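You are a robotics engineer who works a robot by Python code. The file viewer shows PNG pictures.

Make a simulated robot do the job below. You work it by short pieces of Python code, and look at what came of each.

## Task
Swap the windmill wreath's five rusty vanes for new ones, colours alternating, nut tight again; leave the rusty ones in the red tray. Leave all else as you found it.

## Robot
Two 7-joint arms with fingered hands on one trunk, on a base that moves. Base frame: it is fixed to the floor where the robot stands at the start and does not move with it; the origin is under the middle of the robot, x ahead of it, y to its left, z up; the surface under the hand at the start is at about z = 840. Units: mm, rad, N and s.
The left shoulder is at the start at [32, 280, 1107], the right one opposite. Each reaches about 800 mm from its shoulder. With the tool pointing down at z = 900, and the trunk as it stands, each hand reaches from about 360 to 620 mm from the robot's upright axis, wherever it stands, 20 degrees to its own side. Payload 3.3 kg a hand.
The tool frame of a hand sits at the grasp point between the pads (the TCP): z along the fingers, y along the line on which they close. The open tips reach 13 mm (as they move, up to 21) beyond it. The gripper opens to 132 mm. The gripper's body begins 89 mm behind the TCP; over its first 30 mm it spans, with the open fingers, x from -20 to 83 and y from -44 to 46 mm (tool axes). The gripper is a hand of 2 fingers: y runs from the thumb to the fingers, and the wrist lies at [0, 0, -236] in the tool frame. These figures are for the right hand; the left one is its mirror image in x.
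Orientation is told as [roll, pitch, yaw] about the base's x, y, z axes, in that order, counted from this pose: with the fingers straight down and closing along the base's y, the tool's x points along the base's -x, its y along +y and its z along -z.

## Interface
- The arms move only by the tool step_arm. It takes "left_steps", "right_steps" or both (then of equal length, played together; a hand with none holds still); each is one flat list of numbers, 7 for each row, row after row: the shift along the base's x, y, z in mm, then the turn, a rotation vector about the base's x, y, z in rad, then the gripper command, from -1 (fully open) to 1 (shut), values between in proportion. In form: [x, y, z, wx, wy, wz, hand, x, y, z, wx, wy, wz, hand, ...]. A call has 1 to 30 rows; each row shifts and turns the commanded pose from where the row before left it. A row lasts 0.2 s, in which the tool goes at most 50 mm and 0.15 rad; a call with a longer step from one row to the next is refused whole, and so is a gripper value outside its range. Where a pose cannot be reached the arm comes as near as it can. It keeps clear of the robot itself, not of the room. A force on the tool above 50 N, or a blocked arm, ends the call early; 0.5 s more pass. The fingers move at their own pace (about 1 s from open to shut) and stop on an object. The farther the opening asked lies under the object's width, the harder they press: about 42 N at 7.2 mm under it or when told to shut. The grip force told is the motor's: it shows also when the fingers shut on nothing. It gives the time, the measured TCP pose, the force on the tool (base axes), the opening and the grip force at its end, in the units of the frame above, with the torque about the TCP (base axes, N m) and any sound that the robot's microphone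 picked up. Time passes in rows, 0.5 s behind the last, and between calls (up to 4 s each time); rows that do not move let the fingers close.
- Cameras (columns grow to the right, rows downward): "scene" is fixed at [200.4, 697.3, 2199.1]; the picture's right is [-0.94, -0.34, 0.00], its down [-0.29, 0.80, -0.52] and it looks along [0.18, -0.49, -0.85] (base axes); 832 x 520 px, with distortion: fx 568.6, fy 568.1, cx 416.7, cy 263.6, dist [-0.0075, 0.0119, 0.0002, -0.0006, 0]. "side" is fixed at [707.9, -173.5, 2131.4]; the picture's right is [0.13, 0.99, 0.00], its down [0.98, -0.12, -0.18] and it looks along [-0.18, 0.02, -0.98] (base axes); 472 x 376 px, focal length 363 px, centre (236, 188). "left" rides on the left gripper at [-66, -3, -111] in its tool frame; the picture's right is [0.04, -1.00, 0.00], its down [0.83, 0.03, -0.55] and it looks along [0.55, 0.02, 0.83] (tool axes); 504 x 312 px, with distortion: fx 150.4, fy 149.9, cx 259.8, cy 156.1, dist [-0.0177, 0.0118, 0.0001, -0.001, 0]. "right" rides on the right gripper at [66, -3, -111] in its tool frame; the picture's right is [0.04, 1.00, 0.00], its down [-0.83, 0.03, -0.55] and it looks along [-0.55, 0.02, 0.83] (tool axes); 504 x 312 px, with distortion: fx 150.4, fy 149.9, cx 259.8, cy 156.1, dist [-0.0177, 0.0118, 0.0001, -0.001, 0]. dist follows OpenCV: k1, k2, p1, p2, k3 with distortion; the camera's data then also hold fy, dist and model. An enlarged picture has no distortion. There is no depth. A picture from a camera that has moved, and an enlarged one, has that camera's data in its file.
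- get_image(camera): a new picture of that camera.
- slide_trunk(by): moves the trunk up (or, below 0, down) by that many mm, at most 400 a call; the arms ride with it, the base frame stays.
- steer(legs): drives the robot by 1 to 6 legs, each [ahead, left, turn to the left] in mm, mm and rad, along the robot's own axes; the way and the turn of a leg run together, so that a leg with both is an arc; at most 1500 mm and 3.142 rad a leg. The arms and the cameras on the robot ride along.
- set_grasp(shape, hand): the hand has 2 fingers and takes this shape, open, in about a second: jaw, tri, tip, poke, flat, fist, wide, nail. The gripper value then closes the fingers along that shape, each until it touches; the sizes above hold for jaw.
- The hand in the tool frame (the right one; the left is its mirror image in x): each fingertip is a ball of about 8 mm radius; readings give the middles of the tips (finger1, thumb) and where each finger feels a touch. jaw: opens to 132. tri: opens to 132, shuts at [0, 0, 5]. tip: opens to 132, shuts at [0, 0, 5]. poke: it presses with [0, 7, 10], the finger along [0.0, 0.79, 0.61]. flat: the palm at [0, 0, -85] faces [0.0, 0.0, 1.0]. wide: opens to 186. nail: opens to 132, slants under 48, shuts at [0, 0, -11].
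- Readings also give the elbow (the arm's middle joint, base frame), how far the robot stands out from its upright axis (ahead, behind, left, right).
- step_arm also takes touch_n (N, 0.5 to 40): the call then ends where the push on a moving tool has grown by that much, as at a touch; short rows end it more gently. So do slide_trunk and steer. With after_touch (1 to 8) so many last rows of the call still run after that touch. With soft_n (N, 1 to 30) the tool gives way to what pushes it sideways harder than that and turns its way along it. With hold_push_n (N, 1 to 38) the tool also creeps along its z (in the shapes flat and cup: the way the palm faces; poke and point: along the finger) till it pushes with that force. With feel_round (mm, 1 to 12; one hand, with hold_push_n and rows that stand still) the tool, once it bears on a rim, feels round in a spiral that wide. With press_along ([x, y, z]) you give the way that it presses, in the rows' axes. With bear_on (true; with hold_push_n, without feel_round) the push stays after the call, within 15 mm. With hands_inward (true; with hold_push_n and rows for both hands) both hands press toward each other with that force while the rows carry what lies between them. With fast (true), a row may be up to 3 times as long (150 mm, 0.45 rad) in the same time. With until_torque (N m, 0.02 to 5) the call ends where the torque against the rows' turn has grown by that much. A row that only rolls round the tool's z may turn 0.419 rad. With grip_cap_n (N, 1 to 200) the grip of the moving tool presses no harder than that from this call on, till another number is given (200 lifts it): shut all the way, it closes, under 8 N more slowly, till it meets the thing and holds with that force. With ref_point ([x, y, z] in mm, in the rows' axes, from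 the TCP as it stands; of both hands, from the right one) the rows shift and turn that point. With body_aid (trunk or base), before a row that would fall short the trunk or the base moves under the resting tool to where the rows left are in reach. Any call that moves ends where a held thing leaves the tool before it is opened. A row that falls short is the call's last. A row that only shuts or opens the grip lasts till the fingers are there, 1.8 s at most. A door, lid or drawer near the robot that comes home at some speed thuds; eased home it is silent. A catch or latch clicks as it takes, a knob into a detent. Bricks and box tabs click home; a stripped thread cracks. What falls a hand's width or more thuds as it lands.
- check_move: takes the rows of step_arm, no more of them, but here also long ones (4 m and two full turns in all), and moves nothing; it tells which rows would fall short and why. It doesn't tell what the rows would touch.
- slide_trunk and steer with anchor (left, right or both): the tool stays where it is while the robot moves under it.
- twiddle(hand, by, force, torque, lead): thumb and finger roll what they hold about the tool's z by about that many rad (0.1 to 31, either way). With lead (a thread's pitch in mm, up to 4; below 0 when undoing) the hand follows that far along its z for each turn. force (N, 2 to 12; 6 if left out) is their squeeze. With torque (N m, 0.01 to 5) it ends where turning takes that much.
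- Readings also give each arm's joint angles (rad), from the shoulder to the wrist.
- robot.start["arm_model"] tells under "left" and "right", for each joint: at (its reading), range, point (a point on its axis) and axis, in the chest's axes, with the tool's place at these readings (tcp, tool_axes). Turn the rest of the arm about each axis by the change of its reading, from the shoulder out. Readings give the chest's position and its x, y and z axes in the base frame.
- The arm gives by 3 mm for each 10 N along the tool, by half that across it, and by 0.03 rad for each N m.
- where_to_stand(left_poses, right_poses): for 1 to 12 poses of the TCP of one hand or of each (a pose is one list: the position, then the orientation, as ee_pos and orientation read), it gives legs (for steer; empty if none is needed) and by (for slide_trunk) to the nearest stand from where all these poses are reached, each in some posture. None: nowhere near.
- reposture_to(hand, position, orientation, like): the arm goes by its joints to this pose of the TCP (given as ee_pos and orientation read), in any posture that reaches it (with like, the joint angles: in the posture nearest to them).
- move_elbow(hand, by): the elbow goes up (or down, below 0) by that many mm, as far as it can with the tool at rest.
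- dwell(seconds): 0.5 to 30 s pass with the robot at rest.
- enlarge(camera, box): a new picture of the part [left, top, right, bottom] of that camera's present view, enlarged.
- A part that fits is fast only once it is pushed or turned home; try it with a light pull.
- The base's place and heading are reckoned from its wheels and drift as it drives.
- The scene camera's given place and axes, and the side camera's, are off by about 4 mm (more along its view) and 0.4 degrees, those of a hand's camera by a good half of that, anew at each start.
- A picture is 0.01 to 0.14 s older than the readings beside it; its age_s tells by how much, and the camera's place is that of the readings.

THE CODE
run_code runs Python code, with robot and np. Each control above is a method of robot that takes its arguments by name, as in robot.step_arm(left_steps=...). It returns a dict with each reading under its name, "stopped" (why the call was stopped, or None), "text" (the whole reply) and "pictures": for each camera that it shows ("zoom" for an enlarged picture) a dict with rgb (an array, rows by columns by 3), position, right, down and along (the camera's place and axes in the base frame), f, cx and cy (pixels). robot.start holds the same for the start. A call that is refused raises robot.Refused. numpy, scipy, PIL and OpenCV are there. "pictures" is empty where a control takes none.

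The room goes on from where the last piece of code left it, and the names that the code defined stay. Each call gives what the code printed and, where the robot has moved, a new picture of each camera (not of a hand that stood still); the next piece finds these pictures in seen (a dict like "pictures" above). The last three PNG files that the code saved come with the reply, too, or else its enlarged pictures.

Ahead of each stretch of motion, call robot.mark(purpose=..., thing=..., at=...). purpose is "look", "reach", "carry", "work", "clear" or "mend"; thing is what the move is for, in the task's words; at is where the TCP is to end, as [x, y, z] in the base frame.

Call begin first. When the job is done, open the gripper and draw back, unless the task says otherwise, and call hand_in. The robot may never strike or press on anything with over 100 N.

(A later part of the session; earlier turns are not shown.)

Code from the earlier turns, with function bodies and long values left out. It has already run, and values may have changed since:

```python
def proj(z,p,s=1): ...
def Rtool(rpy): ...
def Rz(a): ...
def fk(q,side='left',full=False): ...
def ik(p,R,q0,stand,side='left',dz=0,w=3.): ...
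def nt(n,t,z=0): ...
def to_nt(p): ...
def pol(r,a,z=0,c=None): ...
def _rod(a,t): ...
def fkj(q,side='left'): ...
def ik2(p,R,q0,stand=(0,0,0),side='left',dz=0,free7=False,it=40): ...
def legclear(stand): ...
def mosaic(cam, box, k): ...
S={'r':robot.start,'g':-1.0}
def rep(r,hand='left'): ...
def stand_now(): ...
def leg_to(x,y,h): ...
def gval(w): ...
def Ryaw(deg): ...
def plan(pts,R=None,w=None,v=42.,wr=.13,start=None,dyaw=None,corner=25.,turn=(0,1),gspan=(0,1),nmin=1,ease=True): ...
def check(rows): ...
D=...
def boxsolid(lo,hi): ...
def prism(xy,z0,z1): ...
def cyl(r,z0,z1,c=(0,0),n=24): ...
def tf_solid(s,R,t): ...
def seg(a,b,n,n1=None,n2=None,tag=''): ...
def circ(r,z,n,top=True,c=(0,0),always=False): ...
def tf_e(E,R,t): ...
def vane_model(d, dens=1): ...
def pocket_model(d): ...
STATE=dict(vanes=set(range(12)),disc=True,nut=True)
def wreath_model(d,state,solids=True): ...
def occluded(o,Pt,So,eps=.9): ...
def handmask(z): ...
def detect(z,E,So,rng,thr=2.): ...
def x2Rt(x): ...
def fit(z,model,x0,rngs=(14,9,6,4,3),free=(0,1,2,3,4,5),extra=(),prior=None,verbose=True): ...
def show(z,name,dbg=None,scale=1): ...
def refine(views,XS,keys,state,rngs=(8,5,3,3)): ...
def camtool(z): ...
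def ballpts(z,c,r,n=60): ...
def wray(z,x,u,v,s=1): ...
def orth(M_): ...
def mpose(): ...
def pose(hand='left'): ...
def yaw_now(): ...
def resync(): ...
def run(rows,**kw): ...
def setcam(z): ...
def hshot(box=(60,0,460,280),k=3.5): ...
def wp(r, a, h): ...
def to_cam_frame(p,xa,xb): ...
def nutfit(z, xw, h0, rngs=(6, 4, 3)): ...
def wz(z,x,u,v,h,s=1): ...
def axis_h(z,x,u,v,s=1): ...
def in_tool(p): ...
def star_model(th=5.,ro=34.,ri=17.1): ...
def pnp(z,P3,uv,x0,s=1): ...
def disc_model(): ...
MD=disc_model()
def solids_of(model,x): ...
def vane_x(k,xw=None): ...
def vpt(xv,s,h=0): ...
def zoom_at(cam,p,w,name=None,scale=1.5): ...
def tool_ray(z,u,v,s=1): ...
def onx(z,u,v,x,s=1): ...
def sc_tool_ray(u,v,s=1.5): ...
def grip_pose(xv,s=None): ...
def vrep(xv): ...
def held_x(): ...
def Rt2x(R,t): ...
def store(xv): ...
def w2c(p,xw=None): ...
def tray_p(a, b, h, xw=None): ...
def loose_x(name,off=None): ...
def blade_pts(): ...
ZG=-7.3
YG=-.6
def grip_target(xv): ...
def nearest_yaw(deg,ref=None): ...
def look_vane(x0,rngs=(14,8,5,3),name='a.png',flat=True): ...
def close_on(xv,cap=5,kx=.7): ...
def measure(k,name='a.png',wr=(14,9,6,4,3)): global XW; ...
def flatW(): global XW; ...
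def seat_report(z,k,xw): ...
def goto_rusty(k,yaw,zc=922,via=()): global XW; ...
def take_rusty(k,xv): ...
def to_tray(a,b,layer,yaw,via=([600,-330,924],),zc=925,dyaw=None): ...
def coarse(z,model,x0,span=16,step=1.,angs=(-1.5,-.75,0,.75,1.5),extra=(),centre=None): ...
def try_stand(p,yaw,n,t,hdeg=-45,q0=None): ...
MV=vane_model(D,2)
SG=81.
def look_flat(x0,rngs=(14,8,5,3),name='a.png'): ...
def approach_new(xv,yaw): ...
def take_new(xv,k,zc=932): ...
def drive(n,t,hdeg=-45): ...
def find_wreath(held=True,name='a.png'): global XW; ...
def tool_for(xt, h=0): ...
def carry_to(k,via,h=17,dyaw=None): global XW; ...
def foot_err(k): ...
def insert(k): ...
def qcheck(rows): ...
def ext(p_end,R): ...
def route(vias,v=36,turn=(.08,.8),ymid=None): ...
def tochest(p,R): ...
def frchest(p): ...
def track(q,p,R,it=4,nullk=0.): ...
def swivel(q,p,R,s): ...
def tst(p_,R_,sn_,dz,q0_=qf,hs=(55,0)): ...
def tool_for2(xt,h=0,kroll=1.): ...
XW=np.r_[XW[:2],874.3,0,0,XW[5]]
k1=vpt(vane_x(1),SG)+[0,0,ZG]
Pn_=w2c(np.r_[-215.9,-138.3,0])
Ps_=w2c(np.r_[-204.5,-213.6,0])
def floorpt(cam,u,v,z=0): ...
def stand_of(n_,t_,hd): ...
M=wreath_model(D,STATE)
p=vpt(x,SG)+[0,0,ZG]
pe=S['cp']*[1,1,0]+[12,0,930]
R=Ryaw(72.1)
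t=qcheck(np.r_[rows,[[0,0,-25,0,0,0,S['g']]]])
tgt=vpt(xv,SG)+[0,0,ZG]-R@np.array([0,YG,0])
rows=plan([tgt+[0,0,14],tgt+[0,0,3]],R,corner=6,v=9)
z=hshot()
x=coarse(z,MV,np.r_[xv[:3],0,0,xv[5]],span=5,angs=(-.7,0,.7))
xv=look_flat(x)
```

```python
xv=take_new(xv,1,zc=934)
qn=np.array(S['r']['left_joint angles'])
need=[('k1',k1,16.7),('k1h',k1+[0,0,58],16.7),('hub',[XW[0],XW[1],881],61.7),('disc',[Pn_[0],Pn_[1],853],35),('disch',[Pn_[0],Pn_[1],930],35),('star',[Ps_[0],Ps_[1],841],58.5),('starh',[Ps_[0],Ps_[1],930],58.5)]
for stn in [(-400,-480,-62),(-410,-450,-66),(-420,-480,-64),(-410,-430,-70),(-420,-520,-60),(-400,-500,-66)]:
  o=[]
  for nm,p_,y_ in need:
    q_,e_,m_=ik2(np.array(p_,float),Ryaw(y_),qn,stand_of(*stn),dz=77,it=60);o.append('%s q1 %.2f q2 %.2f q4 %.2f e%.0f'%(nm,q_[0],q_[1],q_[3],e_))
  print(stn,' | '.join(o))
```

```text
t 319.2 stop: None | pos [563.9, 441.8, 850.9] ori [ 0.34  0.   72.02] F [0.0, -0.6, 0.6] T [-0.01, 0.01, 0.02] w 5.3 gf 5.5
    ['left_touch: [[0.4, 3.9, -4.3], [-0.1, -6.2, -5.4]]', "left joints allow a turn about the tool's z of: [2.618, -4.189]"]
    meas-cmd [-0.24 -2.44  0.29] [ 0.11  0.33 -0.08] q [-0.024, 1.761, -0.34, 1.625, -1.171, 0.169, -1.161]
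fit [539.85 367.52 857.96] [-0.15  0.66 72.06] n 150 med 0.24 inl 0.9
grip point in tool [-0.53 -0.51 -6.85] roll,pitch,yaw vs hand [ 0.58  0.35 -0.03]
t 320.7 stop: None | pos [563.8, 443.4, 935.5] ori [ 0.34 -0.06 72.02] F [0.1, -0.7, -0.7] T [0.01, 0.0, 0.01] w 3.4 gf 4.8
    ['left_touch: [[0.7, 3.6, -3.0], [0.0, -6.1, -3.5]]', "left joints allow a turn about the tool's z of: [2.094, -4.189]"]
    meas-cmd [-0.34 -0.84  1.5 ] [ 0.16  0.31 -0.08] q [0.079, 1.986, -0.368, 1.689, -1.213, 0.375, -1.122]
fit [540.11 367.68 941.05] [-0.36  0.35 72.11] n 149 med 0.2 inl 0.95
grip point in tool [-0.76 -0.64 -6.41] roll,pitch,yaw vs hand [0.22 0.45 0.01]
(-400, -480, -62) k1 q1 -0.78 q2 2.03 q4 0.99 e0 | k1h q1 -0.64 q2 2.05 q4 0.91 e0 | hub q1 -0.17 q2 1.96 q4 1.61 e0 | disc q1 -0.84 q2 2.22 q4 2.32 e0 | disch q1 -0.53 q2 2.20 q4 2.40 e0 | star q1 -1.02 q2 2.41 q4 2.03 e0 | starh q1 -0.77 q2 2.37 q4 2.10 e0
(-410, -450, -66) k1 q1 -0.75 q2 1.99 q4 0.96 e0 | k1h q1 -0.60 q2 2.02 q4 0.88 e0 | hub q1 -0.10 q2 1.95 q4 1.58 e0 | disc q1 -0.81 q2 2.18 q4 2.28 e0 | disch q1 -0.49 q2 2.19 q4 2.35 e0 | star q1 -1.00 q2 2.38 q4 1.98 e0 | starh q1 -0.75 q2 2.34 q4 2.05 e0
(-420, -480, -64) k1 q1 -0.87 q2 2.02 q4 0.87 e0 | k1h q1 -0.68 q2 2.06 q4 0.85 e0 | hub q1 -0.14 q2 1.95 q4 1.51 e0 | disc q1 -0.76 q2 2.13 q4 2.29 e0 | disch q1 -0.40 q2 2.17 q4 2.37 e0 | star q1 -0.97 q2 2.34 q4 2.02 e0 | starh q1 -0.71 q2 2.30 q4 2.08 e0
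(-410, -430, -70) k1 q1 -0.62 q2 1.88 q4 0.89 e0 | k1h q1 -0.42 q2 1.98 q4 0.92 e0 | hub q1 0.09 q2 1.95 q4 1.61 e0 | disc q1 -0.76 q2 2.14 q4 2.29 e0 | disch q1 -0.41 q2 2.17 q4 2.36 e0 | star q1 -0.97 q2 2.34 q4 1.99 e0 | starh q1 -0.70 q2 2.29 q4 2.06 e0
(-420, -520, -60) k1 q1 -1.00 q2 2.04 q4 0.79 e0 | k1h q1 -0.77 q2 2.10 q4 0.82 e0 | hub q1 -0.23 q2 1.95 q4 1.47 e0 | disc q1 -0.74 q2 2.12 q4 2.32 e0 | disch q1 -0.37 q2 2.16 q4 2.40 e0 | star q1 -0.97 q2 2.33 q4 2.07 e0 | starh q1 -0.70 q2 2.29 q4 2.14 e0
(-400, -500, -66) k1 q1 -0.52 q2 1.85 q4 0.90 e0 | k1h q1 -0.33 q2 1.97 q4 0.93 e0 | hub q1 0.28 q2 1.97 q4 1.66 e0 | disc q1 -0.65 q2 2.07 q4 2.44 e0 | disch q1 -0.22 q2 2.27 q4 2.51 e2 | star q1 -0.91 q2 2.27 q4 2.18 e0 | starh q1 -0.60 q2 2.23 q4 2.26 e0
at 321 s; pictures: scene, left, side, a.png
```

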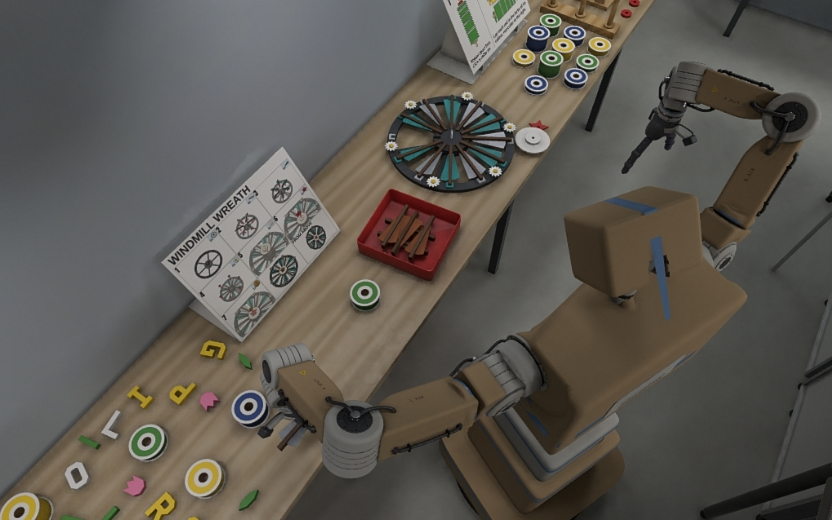

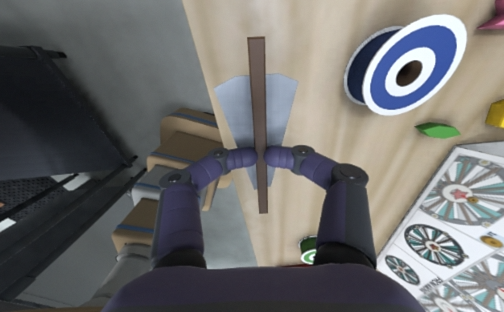

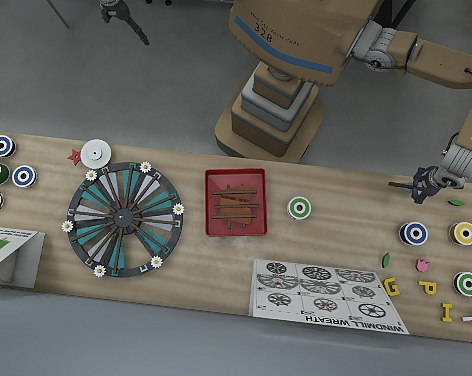

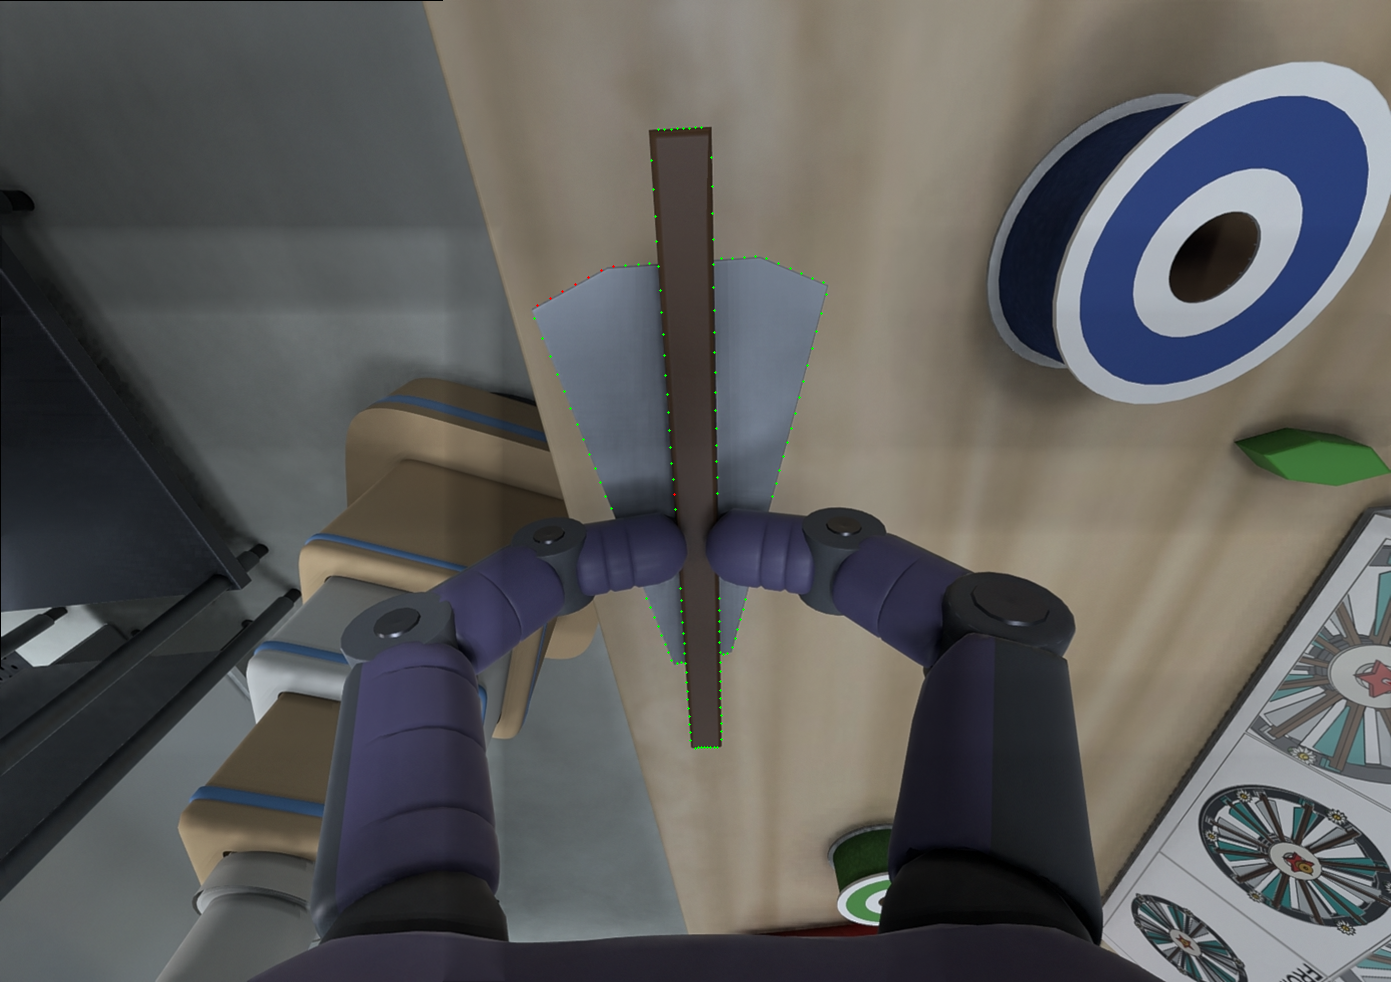

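```python
drive(-402,-455,-65);find_wreath(); x_=fit(S['z'],M,XW,rngs=(5,4,3,3),extra=solids_of(MV,held_x()));show(S['z'],'a.png'); XW=np.r_[x_[:3],0,0,x_[5]];print(S['r']['left_joint angles'],S['r']['stands out'],S['r']['right_ee_pos'])
```

```text
t 324.3 stop: None | pos [519.8, -554.5, 934.3] ori [ 0.4  -0.11 31.8 ] F [-0.1, -0.5, -0.8] T [-0.02, 0.03, 0.0] w 3.3 gf 5.1
    ['left_touch: [[0.0, 4.4, -3.2], [-0.5, -6.7, -4.0]]']
leg [ 410.54 -404.57   -0.7 ] stand [-125.7  -447.2    -1.36] [-398.64 -464.16]
fit [ 452.06 -597.56  941.34] [ 2.27  1.98 31.79] n 164 med 0.34 inl 0.9
grip point in tool [-0.73 -0.9  -6.34] roll,pitch,yaw vs hand [2.97 0.49 0.01]
coarse 4.0 2.0 0.0
fit [ 534.97 -551.03  874.23] [  0.     0.   -13.74] n 633 med 0.32 inl 0.85
fit [ 534.72 -551.07  873.34] [ -0.39  -0.09 -13.65] n 665 med 0.21 inl 0.91
[0.075, 1.986, -0.365, 1.691, -1.215, 0.375, -1.121] [370.0, 312.0, 700.0, 517.0] [-484.1, -843.9, 1105.2]
at 324 s; pictures: scene, right, left, side, a.png
```

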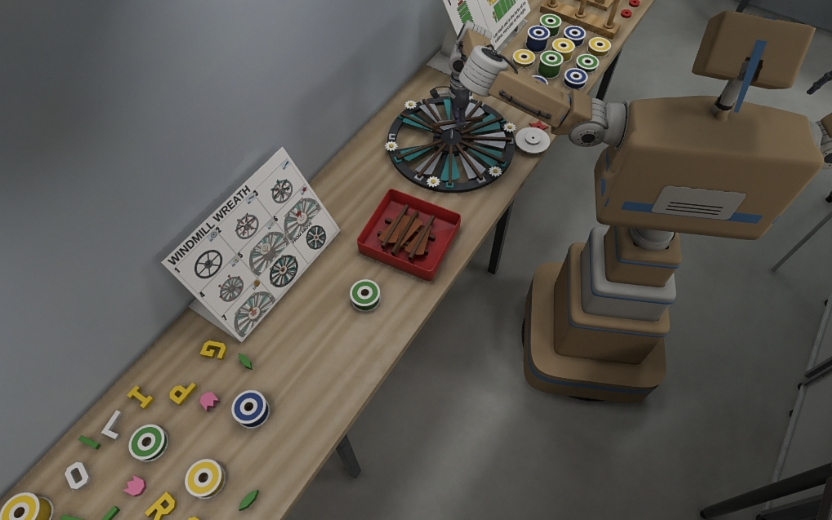

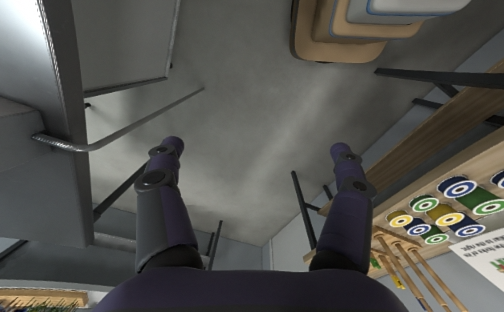

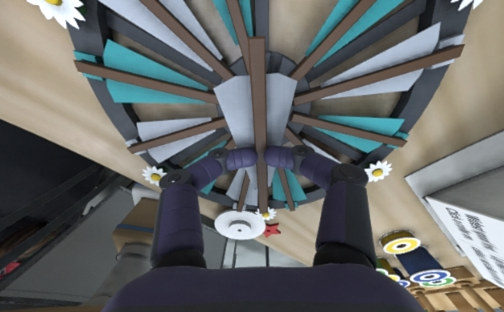

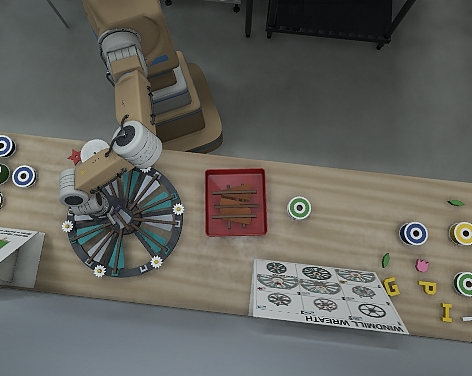

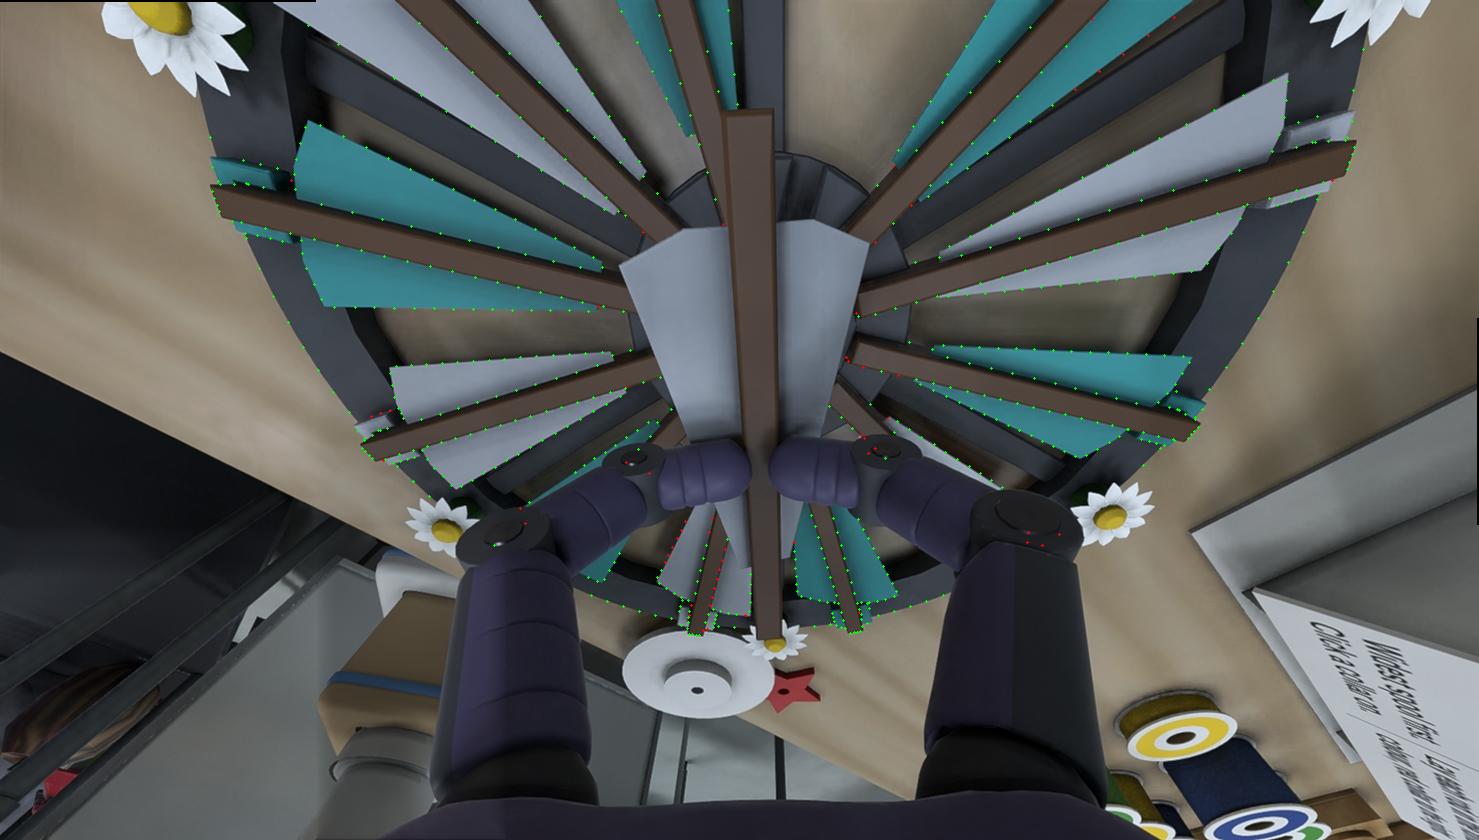

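```python
XW[2]=874.
pp,R=tool_for2(vane_x(1),17,.6)
rows=plan([pp*[1,1,0]+[0,0,930],pp],R,corner=22,v=18,turn=(0,.8));t=qcheck(np.r_[rows,[[0,0,-20,0,0,0,1]]]);print(len(rows),t)
if 'every' in t:
    robot.mark(purpose='carry',thing='new vane',at=(pp-[0,0,17]).tolist())
    run(rows);z=hshot();xv=fit(z,MV,held_x(),rngs=(12,8,5,3),verbose=False)
    XW=coarse(z,M,XW,span=7,angs=(-.7,0,.7),extra=solids_of(MV,xv));xv=measure(1)
```

```text
11 every row is in reach
t 327.7 stop: None | pos [644.7, -519.2, 885.4] ori [-1.6  -0.63 16.33] F [-0.2, -0.6, -0.5] T [0.01, -0.02, 0.06] w 3.3 gf 4.3
    ['left_touch: [[-0.6, 3.6, -4.0], [0.1, -6.3, -4.1]]', "left joints allow a turn about the tool's z of: [2.793, -5.236]"]
    meas-cmd [ 0.15 -0.7   0.77] [ 0.21 -0.08 -0.02] q [-0.555, 1.948, -0.288, 1.021, -0.848, 0.703, -1.689]
coarse 0.0 1.0 0.0
fit [ 534.53 -549.9   873.98] [ -0.32   0.21 -13.69] n 699 med 0.33 inl 0.84
grip point in tool [-0.66 -0.92 -6.04] roll,pitch,yaw vs hand [3.18 0.62 0.05]
foot off slot: inner [-0.25 -1.18] outer [-0.25 -0.97] | over the seat 17.1 17.5 | rpy [ 1.65 -0.17  0.08] vane med 0.35
at 328 s; pictures: scene, left, side, a.png
```

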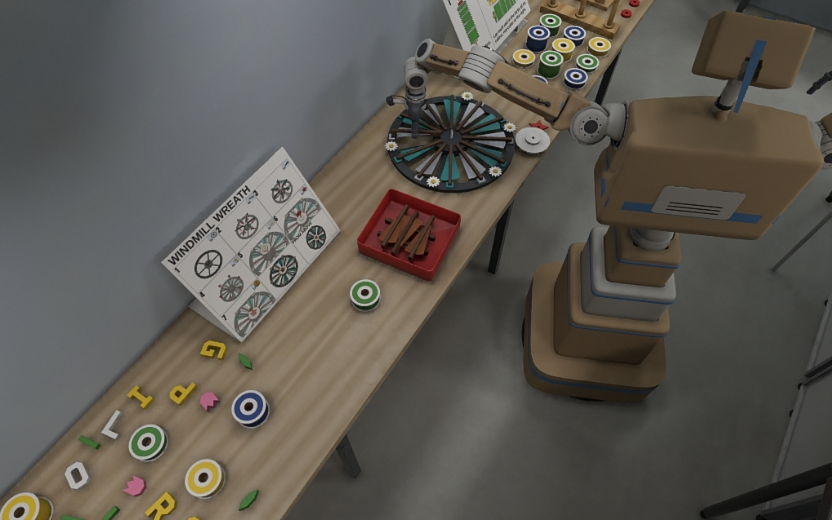

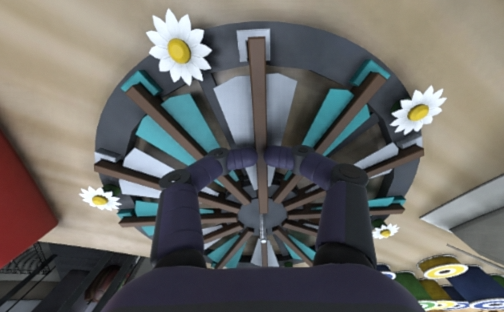

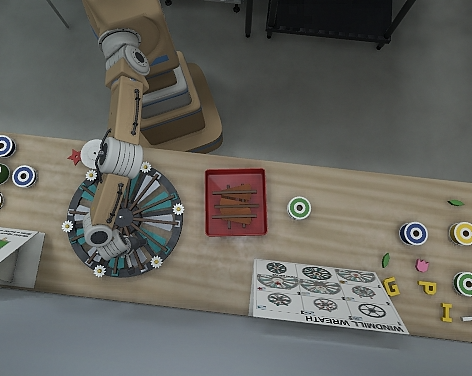

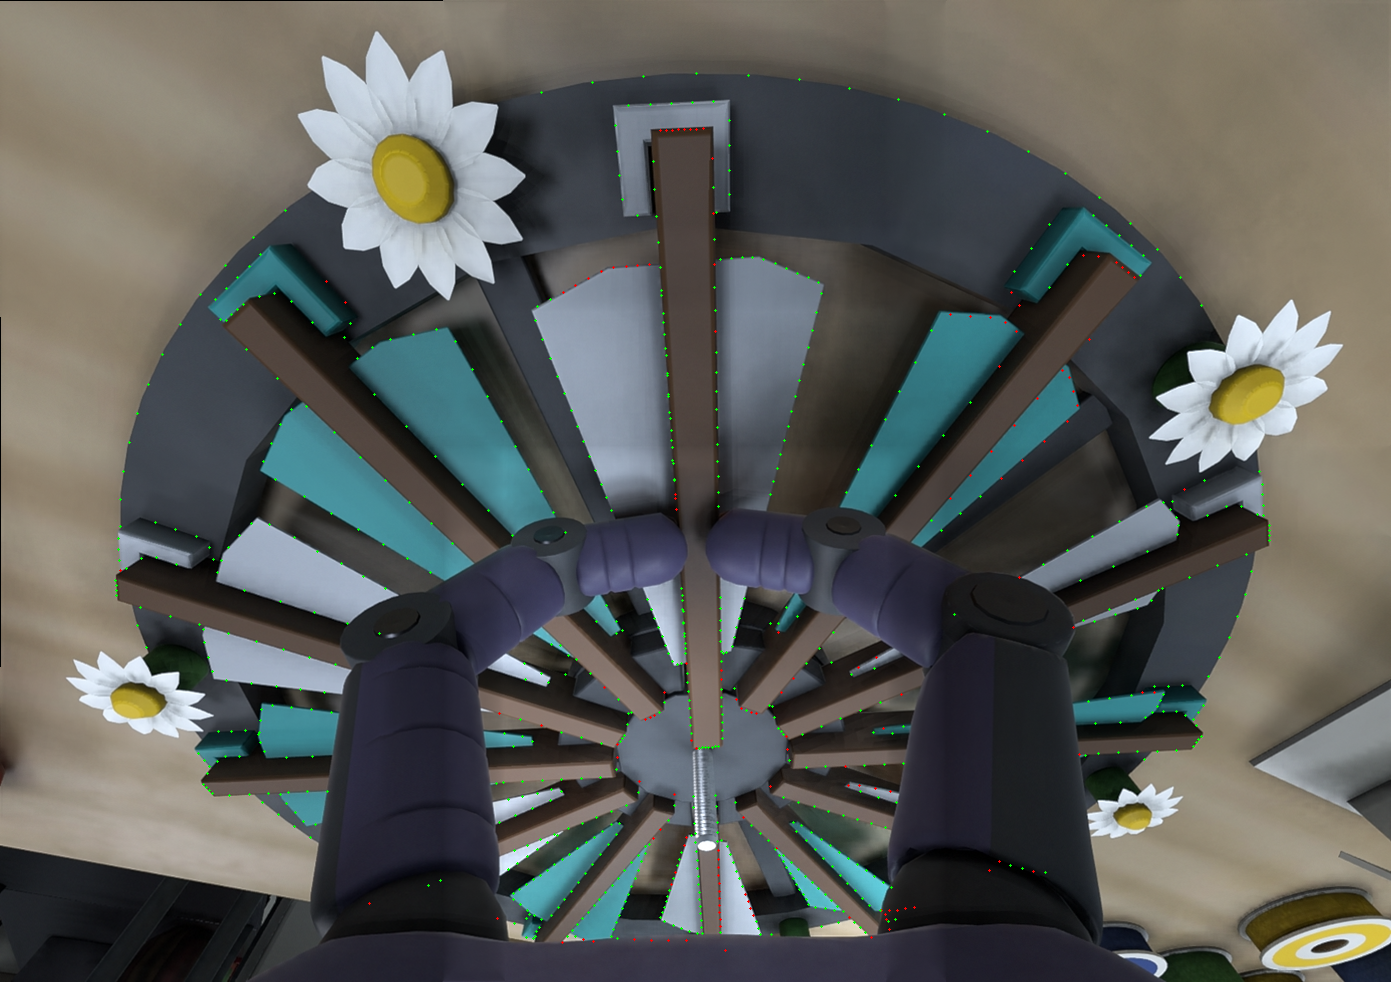

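```python
insert(1)
```

```text
t 328.6 stop: None | pos [644.9, -518.6, 878.3] ori [-1.43  0.   16.33] F [0.5, -0.4, -0.5] T [0.01, 0.06, 0.04] w 3.3 gf 5.0
    ['left_touch: [[-0.1, 3.4, -3.9], [0.3, -5.8, -4.2]]', "left joints allow a turn about the tool's z of: [2.618, -5.061]"]
    meas-cmd [ 0.41 -1.17  0.39] [0.25 0.41 0.05] q [-0.599, 1.939, -0.272, 1.004, -0.824, 0.719, -1.682]
fit [ 534.68 -550.11  874.19] [ -0.3   -0.19 -13.77] n 687 med 0.37 inl 0.84
grip point in tool [-0.71 -1.04 -6.22] roll,pitch,yaw vs hand [ 3.94  0.43 -0.01]
foot off slot: inner [-0.03  0.49] outer [-0.03  0.54] | over the seat 10.1 9.5 | rpy [2.5  0.21 0.02] vane med 0.36
t 329.0 stop: None | pos [645.0, -518.6, 877.9] ori [-1.43 -0.57 16.39] F [0.0, 0.3, 0.2] T [0.02, 0.01, 0.01] w 3.3 gf 5.2
    ['left_touch: [[0.2, 4.1, -3.8], [0.5, -6.0, -4.0]]', "left joints allow a turn about the tool's z of: [2.618, -5.061]"]
    meas-cmd [ 0.37 -0.67  0.17] [0.35 0.06 0.13] q [-0.588, 1.943, -0.274, 1.012, -0.829, 0.707, -1.681]
fit [ 534.44 -549.67  873.15] [ -0.36  -0.02 -13.77] n 685 med 0.35 inl 0.81
grip point in tool [-0.7  -1.06 -6.48] roll,pitch,yaw vs hand [4.01 0.23 0.04]
foot off slot: inner [ 0.18 -0.58] outer [ 0.18 -0.4 ] | over the seat 10.7 11.8 | rpy [ 2.57 -0.38  0.06] vane med 0.29
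t 329.8 stop: None | pos [644.7, -518.2, 876.7] ori [-1.38  0.   16.39] F [-0.6, 1.0, -0.8] T [-0.04, 0.01, 0.01] w 3.3 gf 5.2
    ['left_touch: [[-0.3, 3.9, -4.2], [0.6, -5.9, -4.2]]', "left joints allow a turn about the tool's z of: [2.618, -5.061]"]
    meas-cmd [ 0.31 -0.69  1.02] [0.35 0.26 0.19] q [-0.616, 1.941, -0.264, 0.997, -0.815, 0.726, -1.677]
fit [ 534.41 -549.4   873.16] [ -0.43  -0.17 -13.85] n 689 med 0.36 inl 0.82
grip point in tool [-0.71 -0.78 -6.1 ] roll,pitch,yaw vs hand [2.88 0.53 0.01]
foot off slot: inner [-0.15 -0.21] outer [-0.15 -0.11] | over the seat 9.1 8.0 | rpy [1.56 0.43 0.04] vane med 0.46
t 331.5 stop: stopped in row 5 (left hand): the force on the tool changed by as much as was asked; the commanded pose now lies on the row's line, as far along as the tool got | pos [644.6, -520.2, 866.9] ori [-1.38  0.   16.39] F [-0.2, 0.5, 0.6] T [0.01, 0.01, -0.02] w 4.0 gf 4.4
    ['left_touch: [[-0.1, 4.1, -4.5], [0.4, -4.3, -3.6]]', "left joints allow a turn about the tool's z of: [2.618, -5.061]", "stopped in row 5 (left hand): the force on the tool changed by as much as was asked; the commanded pose now lies on the row's line, as far along as the tool got"]
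fit [ 535.18 -551.82  873.67] [ -0.09   0.09 -13.67] n 641 med 0.37 inl 0.8
grip point in tool [-0.66 -0.48 -6.23] roll,pitch,yaw vs hand [ 2.03  0.23 -0.06]
foot off slot: inner [-0.71 -0.52] outer [-0.71 -0.56] | over the seat -0.2 -0.5 | rpy [ 0.72  0.11 -0.01] vane med 0.41
at 331 s; pictures: scene, left, side, a.png
```

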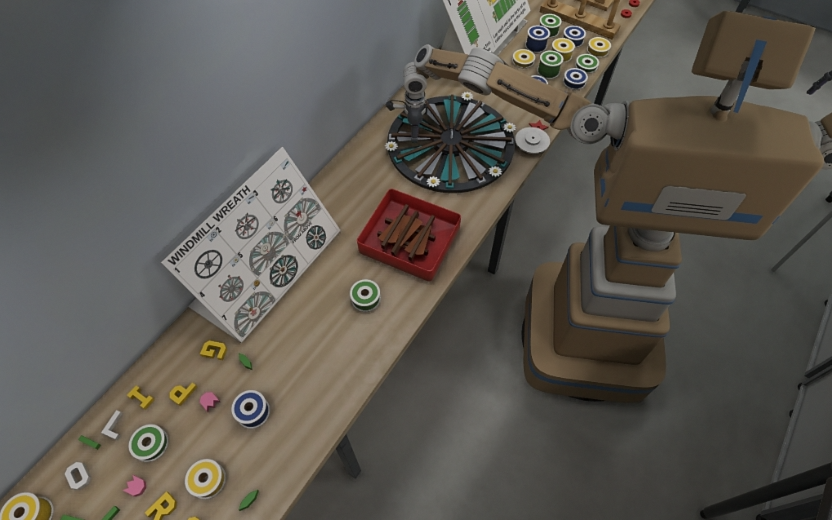

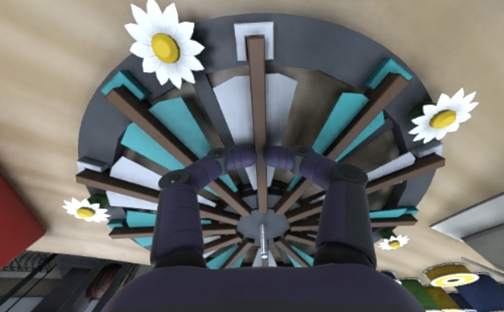

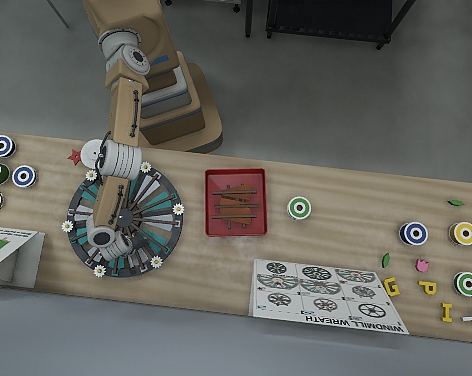

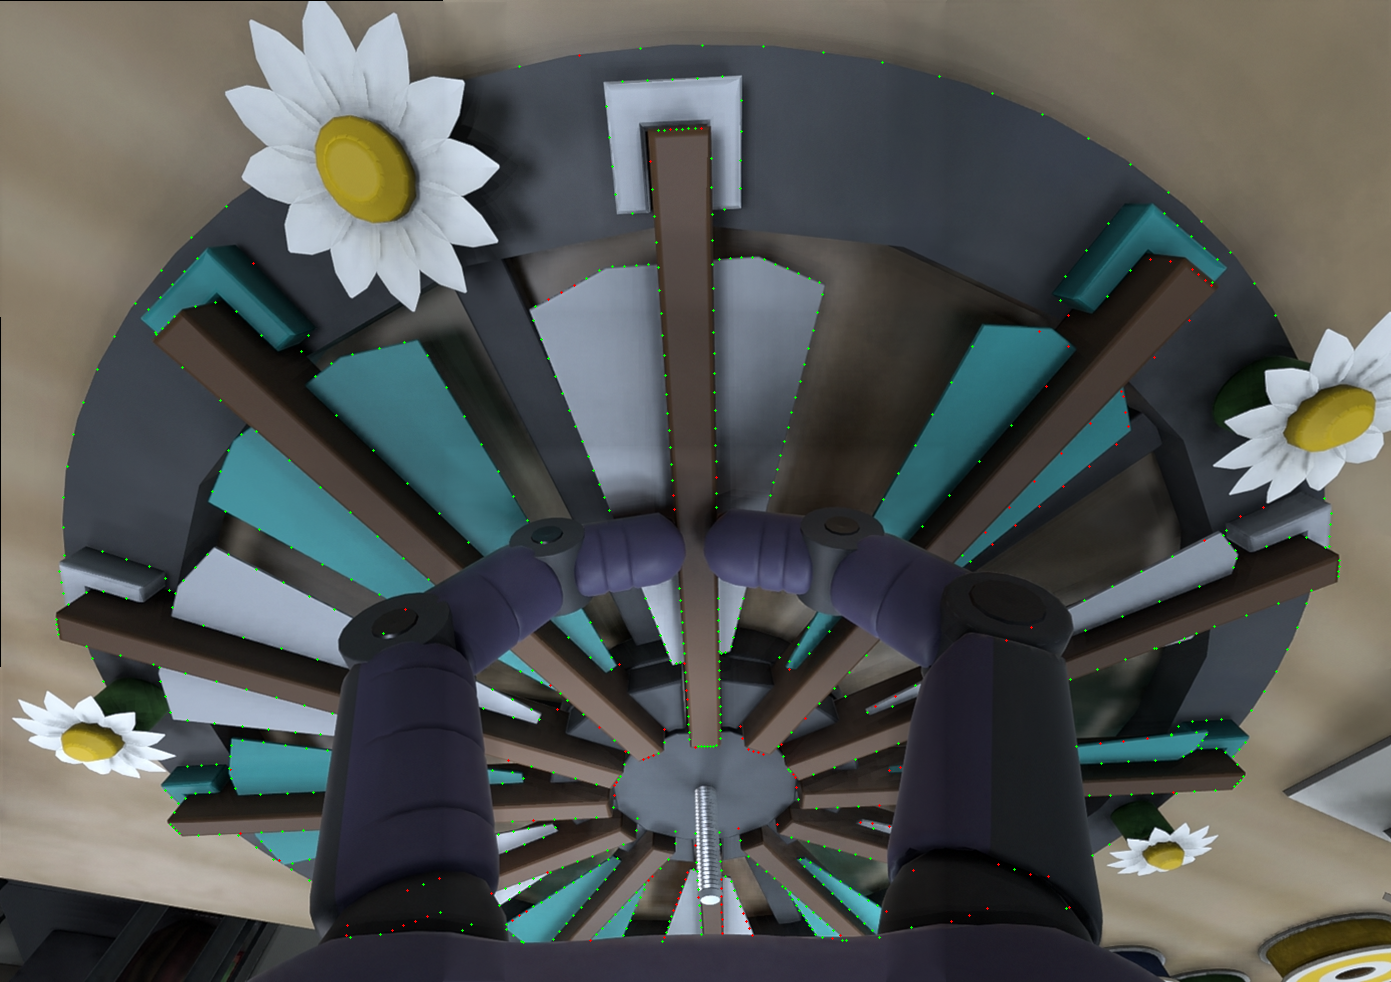

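```python
print(D)
robot.mark(purpose='clear',thing='new vane',at=(S['cp']+[0,0,55]).tolist())
run([[0,0,0,0,0,0,gval(17)]])
z=hshot();XW=fit(z,M,XW,rngs=(8,5,3),extra=solids_of(MV,held_x()));seat_report(z,1,XW)
STATE['vanes']=set(range(12)); M=wreath_model(D,STATE);XW=np.r_[XW[:2],874,0,0,XW[5]]
Pd=w2c(np.r_[-218.3,-139.8,0]);Pd[2]=862;print(Pd)
rows=plan([S['cp']*[1,1,0]+[-5,0,928],Pd*[1,1,0]+[15,5,928],Pd+[0,0,38]],Ryaw(31.4),w=17,corner=25,v=36,turn=(.12,.85))
t=qcheck(np.r_[rows,[[0,0,-42,0,0,0,0]]]);print(len(rows),t)
if 'every' in t:
    robot.mark(purpose='reach',thing='disc',at=Pd.tolist())
    r=run(rows)
    if not r['stopped']:
        r=rep(robot.set_grasp(shape='tip',hand='left'));S['g']=-1.
        z=hshot((0,0,504,280),3);S['z']=z
        xd=coarse(z,MD,np.r_[Pd[:2],856,0,0,0],span=8,angs=(0,));xd=fit(z,MD,xd,rngs=(8,5,3),free=(0,1,2));d1=z['dbg']
        x_=fit(z,M,XW,rngs=(8,5,3));show(z,'a.png',[d1,z['dbg']]);print('disc in tool',in_tool(xd[:3]))
```

```text
{'ro': 190.5, 'L': 156.2680300575891, 'hw': 4.890167907398809, 'hs': 16.9334126306883, 'zb': -7.669495550775537, 'pitch': 0.23932938877548438, 's0': 32.09360187663737, 'w0': 9.04740677355984, 's1': 131.1304853543113, 'w1': 30.094136918028383, 's2': 137.16441014822445, 'w2': 14.983405958184354, 'pw': 11.405128849669099, 'p0': 178.82984510457968, 'p1': 197.20179132986513, 'pz': -9.873974476391671, 'pin': 5.678656129081445, 'pr': 191.43241720499765, 'rimz': -17.54061145175477, 'rimr': 202.65007652213694, 'rimb': -31.444618048105305, 'dr': 54.92538340324951, 'dz': 5.552801148556298, 'br': 24.0, 'bz': 15.0, 'nr': 14.529647601712886, 'nz': 35.24357684015826}
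t 332.4 stop: None | pos [644.8, -520.5, 866.8] ori [-1.49  0.   16.39] F [0.0, -0.5, -0.8] T [0.01, -0.01, -0.01] w 15.1 gf 0.0
    ['left_mean force: [-0.18, 0.27, 0.11]', "left joints allow a turn about the tool's z of: [2.618, -5.061]"]
    meas-cmd [ 0.2 -0.3 -0.1] [-0.11 -0.03  0.  ] q [-0.66, 1.932, -0.241, 0.995, -0.787, 0.721, -1.658]
fit [ 535.   -551.49  873.69] [ -0.07   0.1  -13.66] n 634 med 0.37 inl 0.81
vane 1 inner [-0.69  0.24 -0.08] outer [-0.69  0.33 -0.51] rpy [-2.9   0.16  0.03] n 164 med 0.32
[ 289.86 -635.78  862.  ]
14 every row is in reach
t 336.3 stop: None | pos [290.6, -635.9, 901.9] ori [-0.11 -0.52 30.83] F [-0.2, 0.5, -0.9] T [0.01, -0.01, -0.01] w 15.4 gf 0.0
    ["left joints allow a turn about the tool's z of: [2.967, -2.967]"]
    meas-cmd [ 0.74 -0.12  1.9 ] [ 0.17 -0.5  -0.58] q [-0.623, 2.276, 0.387, 2.372, -0.927, 0.115, -0.031]
t 337.2 stop: None | pos [290.5, -635.7, 901.8] ori [-0.11 -0.46 31.05] F [0.7, 0.1, -0.4] T [-0.01, 0.0, -0.03] w 123.5 gf 0.0
coarse -1.0 -1.0 0.0
fit [ 288.32 -636.65  854.87] [0. 0. 0.] n 110 med 0.28 inl 0.84
fit [ 532.98 -550.12  870.65] [ -0.25   0.29 -13.14] n 101 med 0.33 inl 0.74
disc in tool [ 1.77  0.07 45.13]
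at 337 s; pictures: scene, left, side, a.png
```

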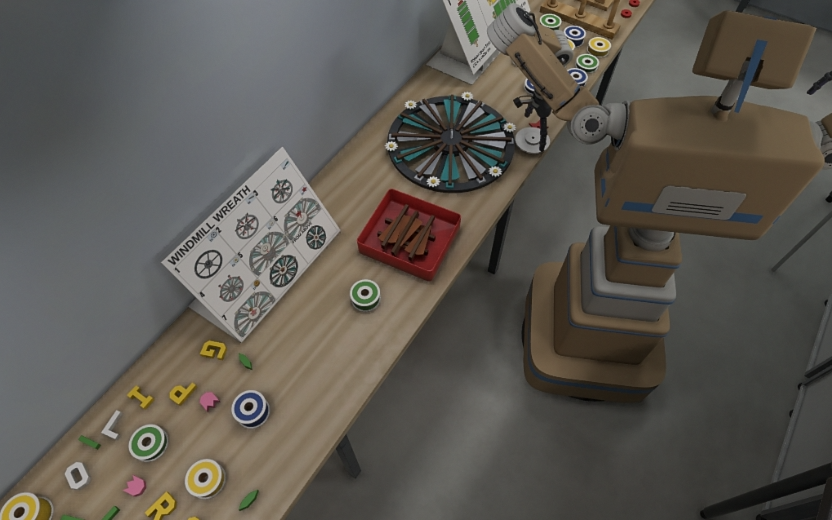

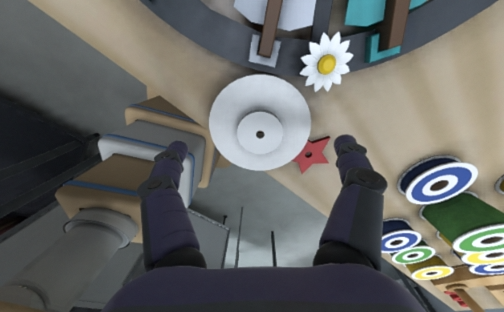

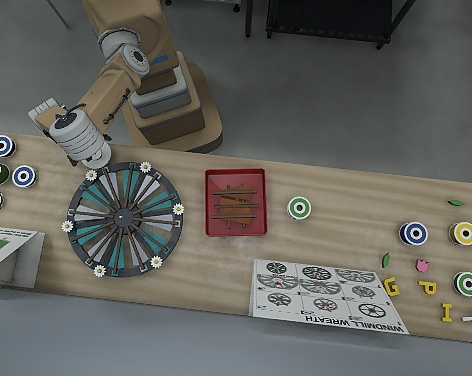

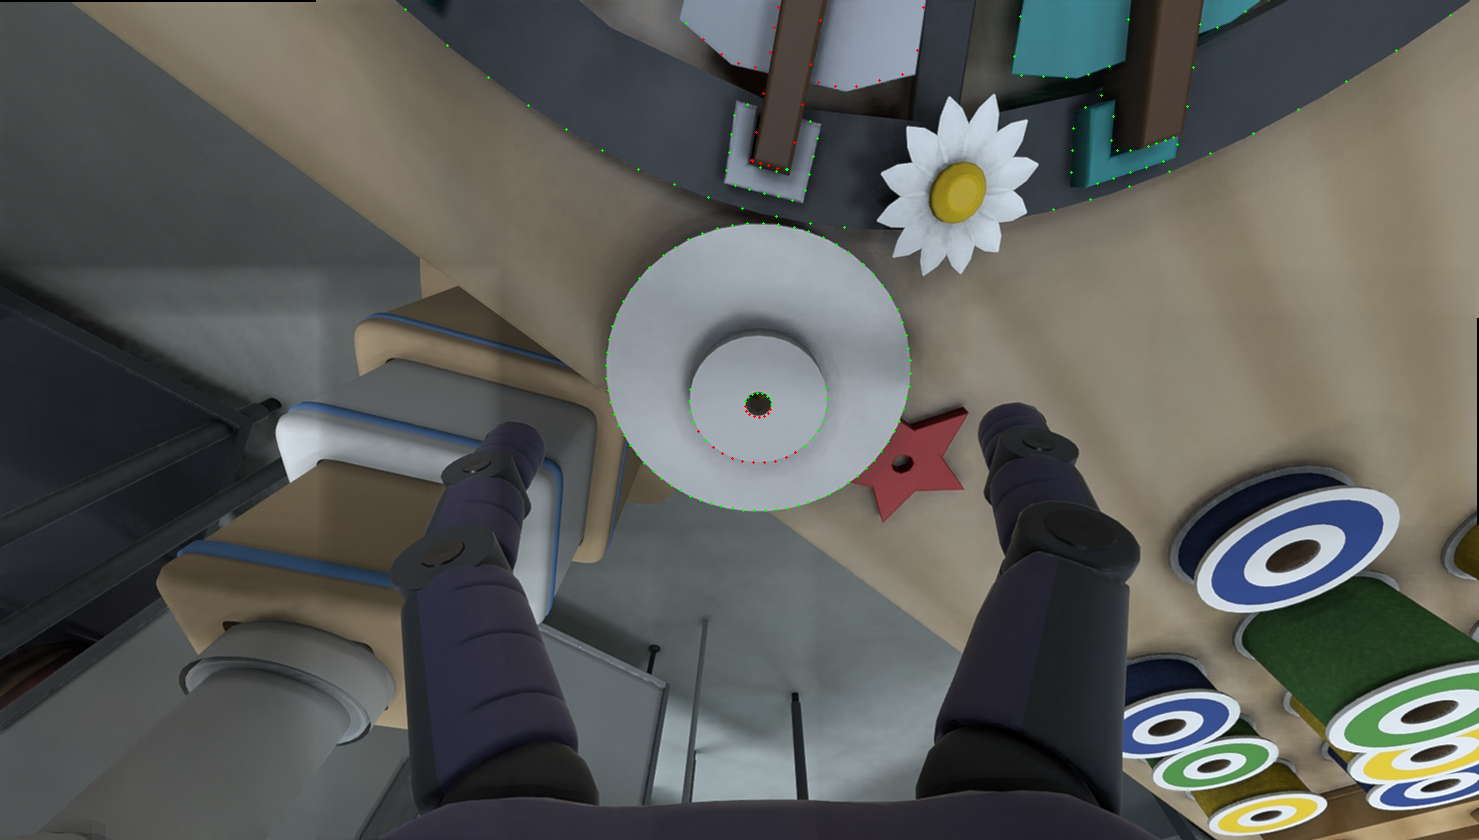

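```python
print(S['r']['left_fingertips'],gval(118),gval(123.5))
e=in_tool(xd[:3])-[0,0,7.];d=S['cR']@e
rows=plan([S['cp']+d*[1,1,.5],S['cp']+d],w=120,corner=8,v=12);rows[:,6]=-1
run(rows);print(S['r']['left_fingertips'])
z=hshot((0,0,504,280),3);S['z']=z
xd=fit(z,MD,xd,rngs=(10,8,5,3),free=(0,1,2));show(z,'a.png');print('disc in tool',in_tool(xd[:3]))
x5=fit(z,MD,xd,rngs=(5,3),free=(0,1,2,3,4));print('disc in tool',in_tool(x5[:3]))
```

```text
[[-0.1, 71.6, 6.2], [0.6, -73.0, 5.4]] -0.7878787878787878 -0.8712121212121211
t 338.8 stop: None | pos [288.8, -636.6, 863.4] ori [-0.11 -0.46 31.05] F [0.8, -0.8, 0.1] T [0.01, 0.01, -0.01] w 130.5 gf 0.0
    ["left joints allow a turn about the tool's z of: [2.967, -2.967]"]
    meas-cmd [0.48 0.05 1.53] [ 0.14 -0.45 -0.35] q [-0.787, 2.292, 0.384, 2.33, -0.857, -0.009, -0.049]
[[0.1, 74.2, 4.3], [0.0, -73.9, 3.7]]
fit [ 288.27 -635.98  854.65] [0. 0. 0.] n 110 med 0.37 inl 0.75
disc in tool [-0.3   0.59  7.22]
fit [ 288.35 -635.95  854.42] [-0.23  0.54  0.  ] n 110 med 0.3 inl 0.82
disc in tool [-0.39  0.59  7.45]
at 339 s; pictures: scene, left, side, a.png
```

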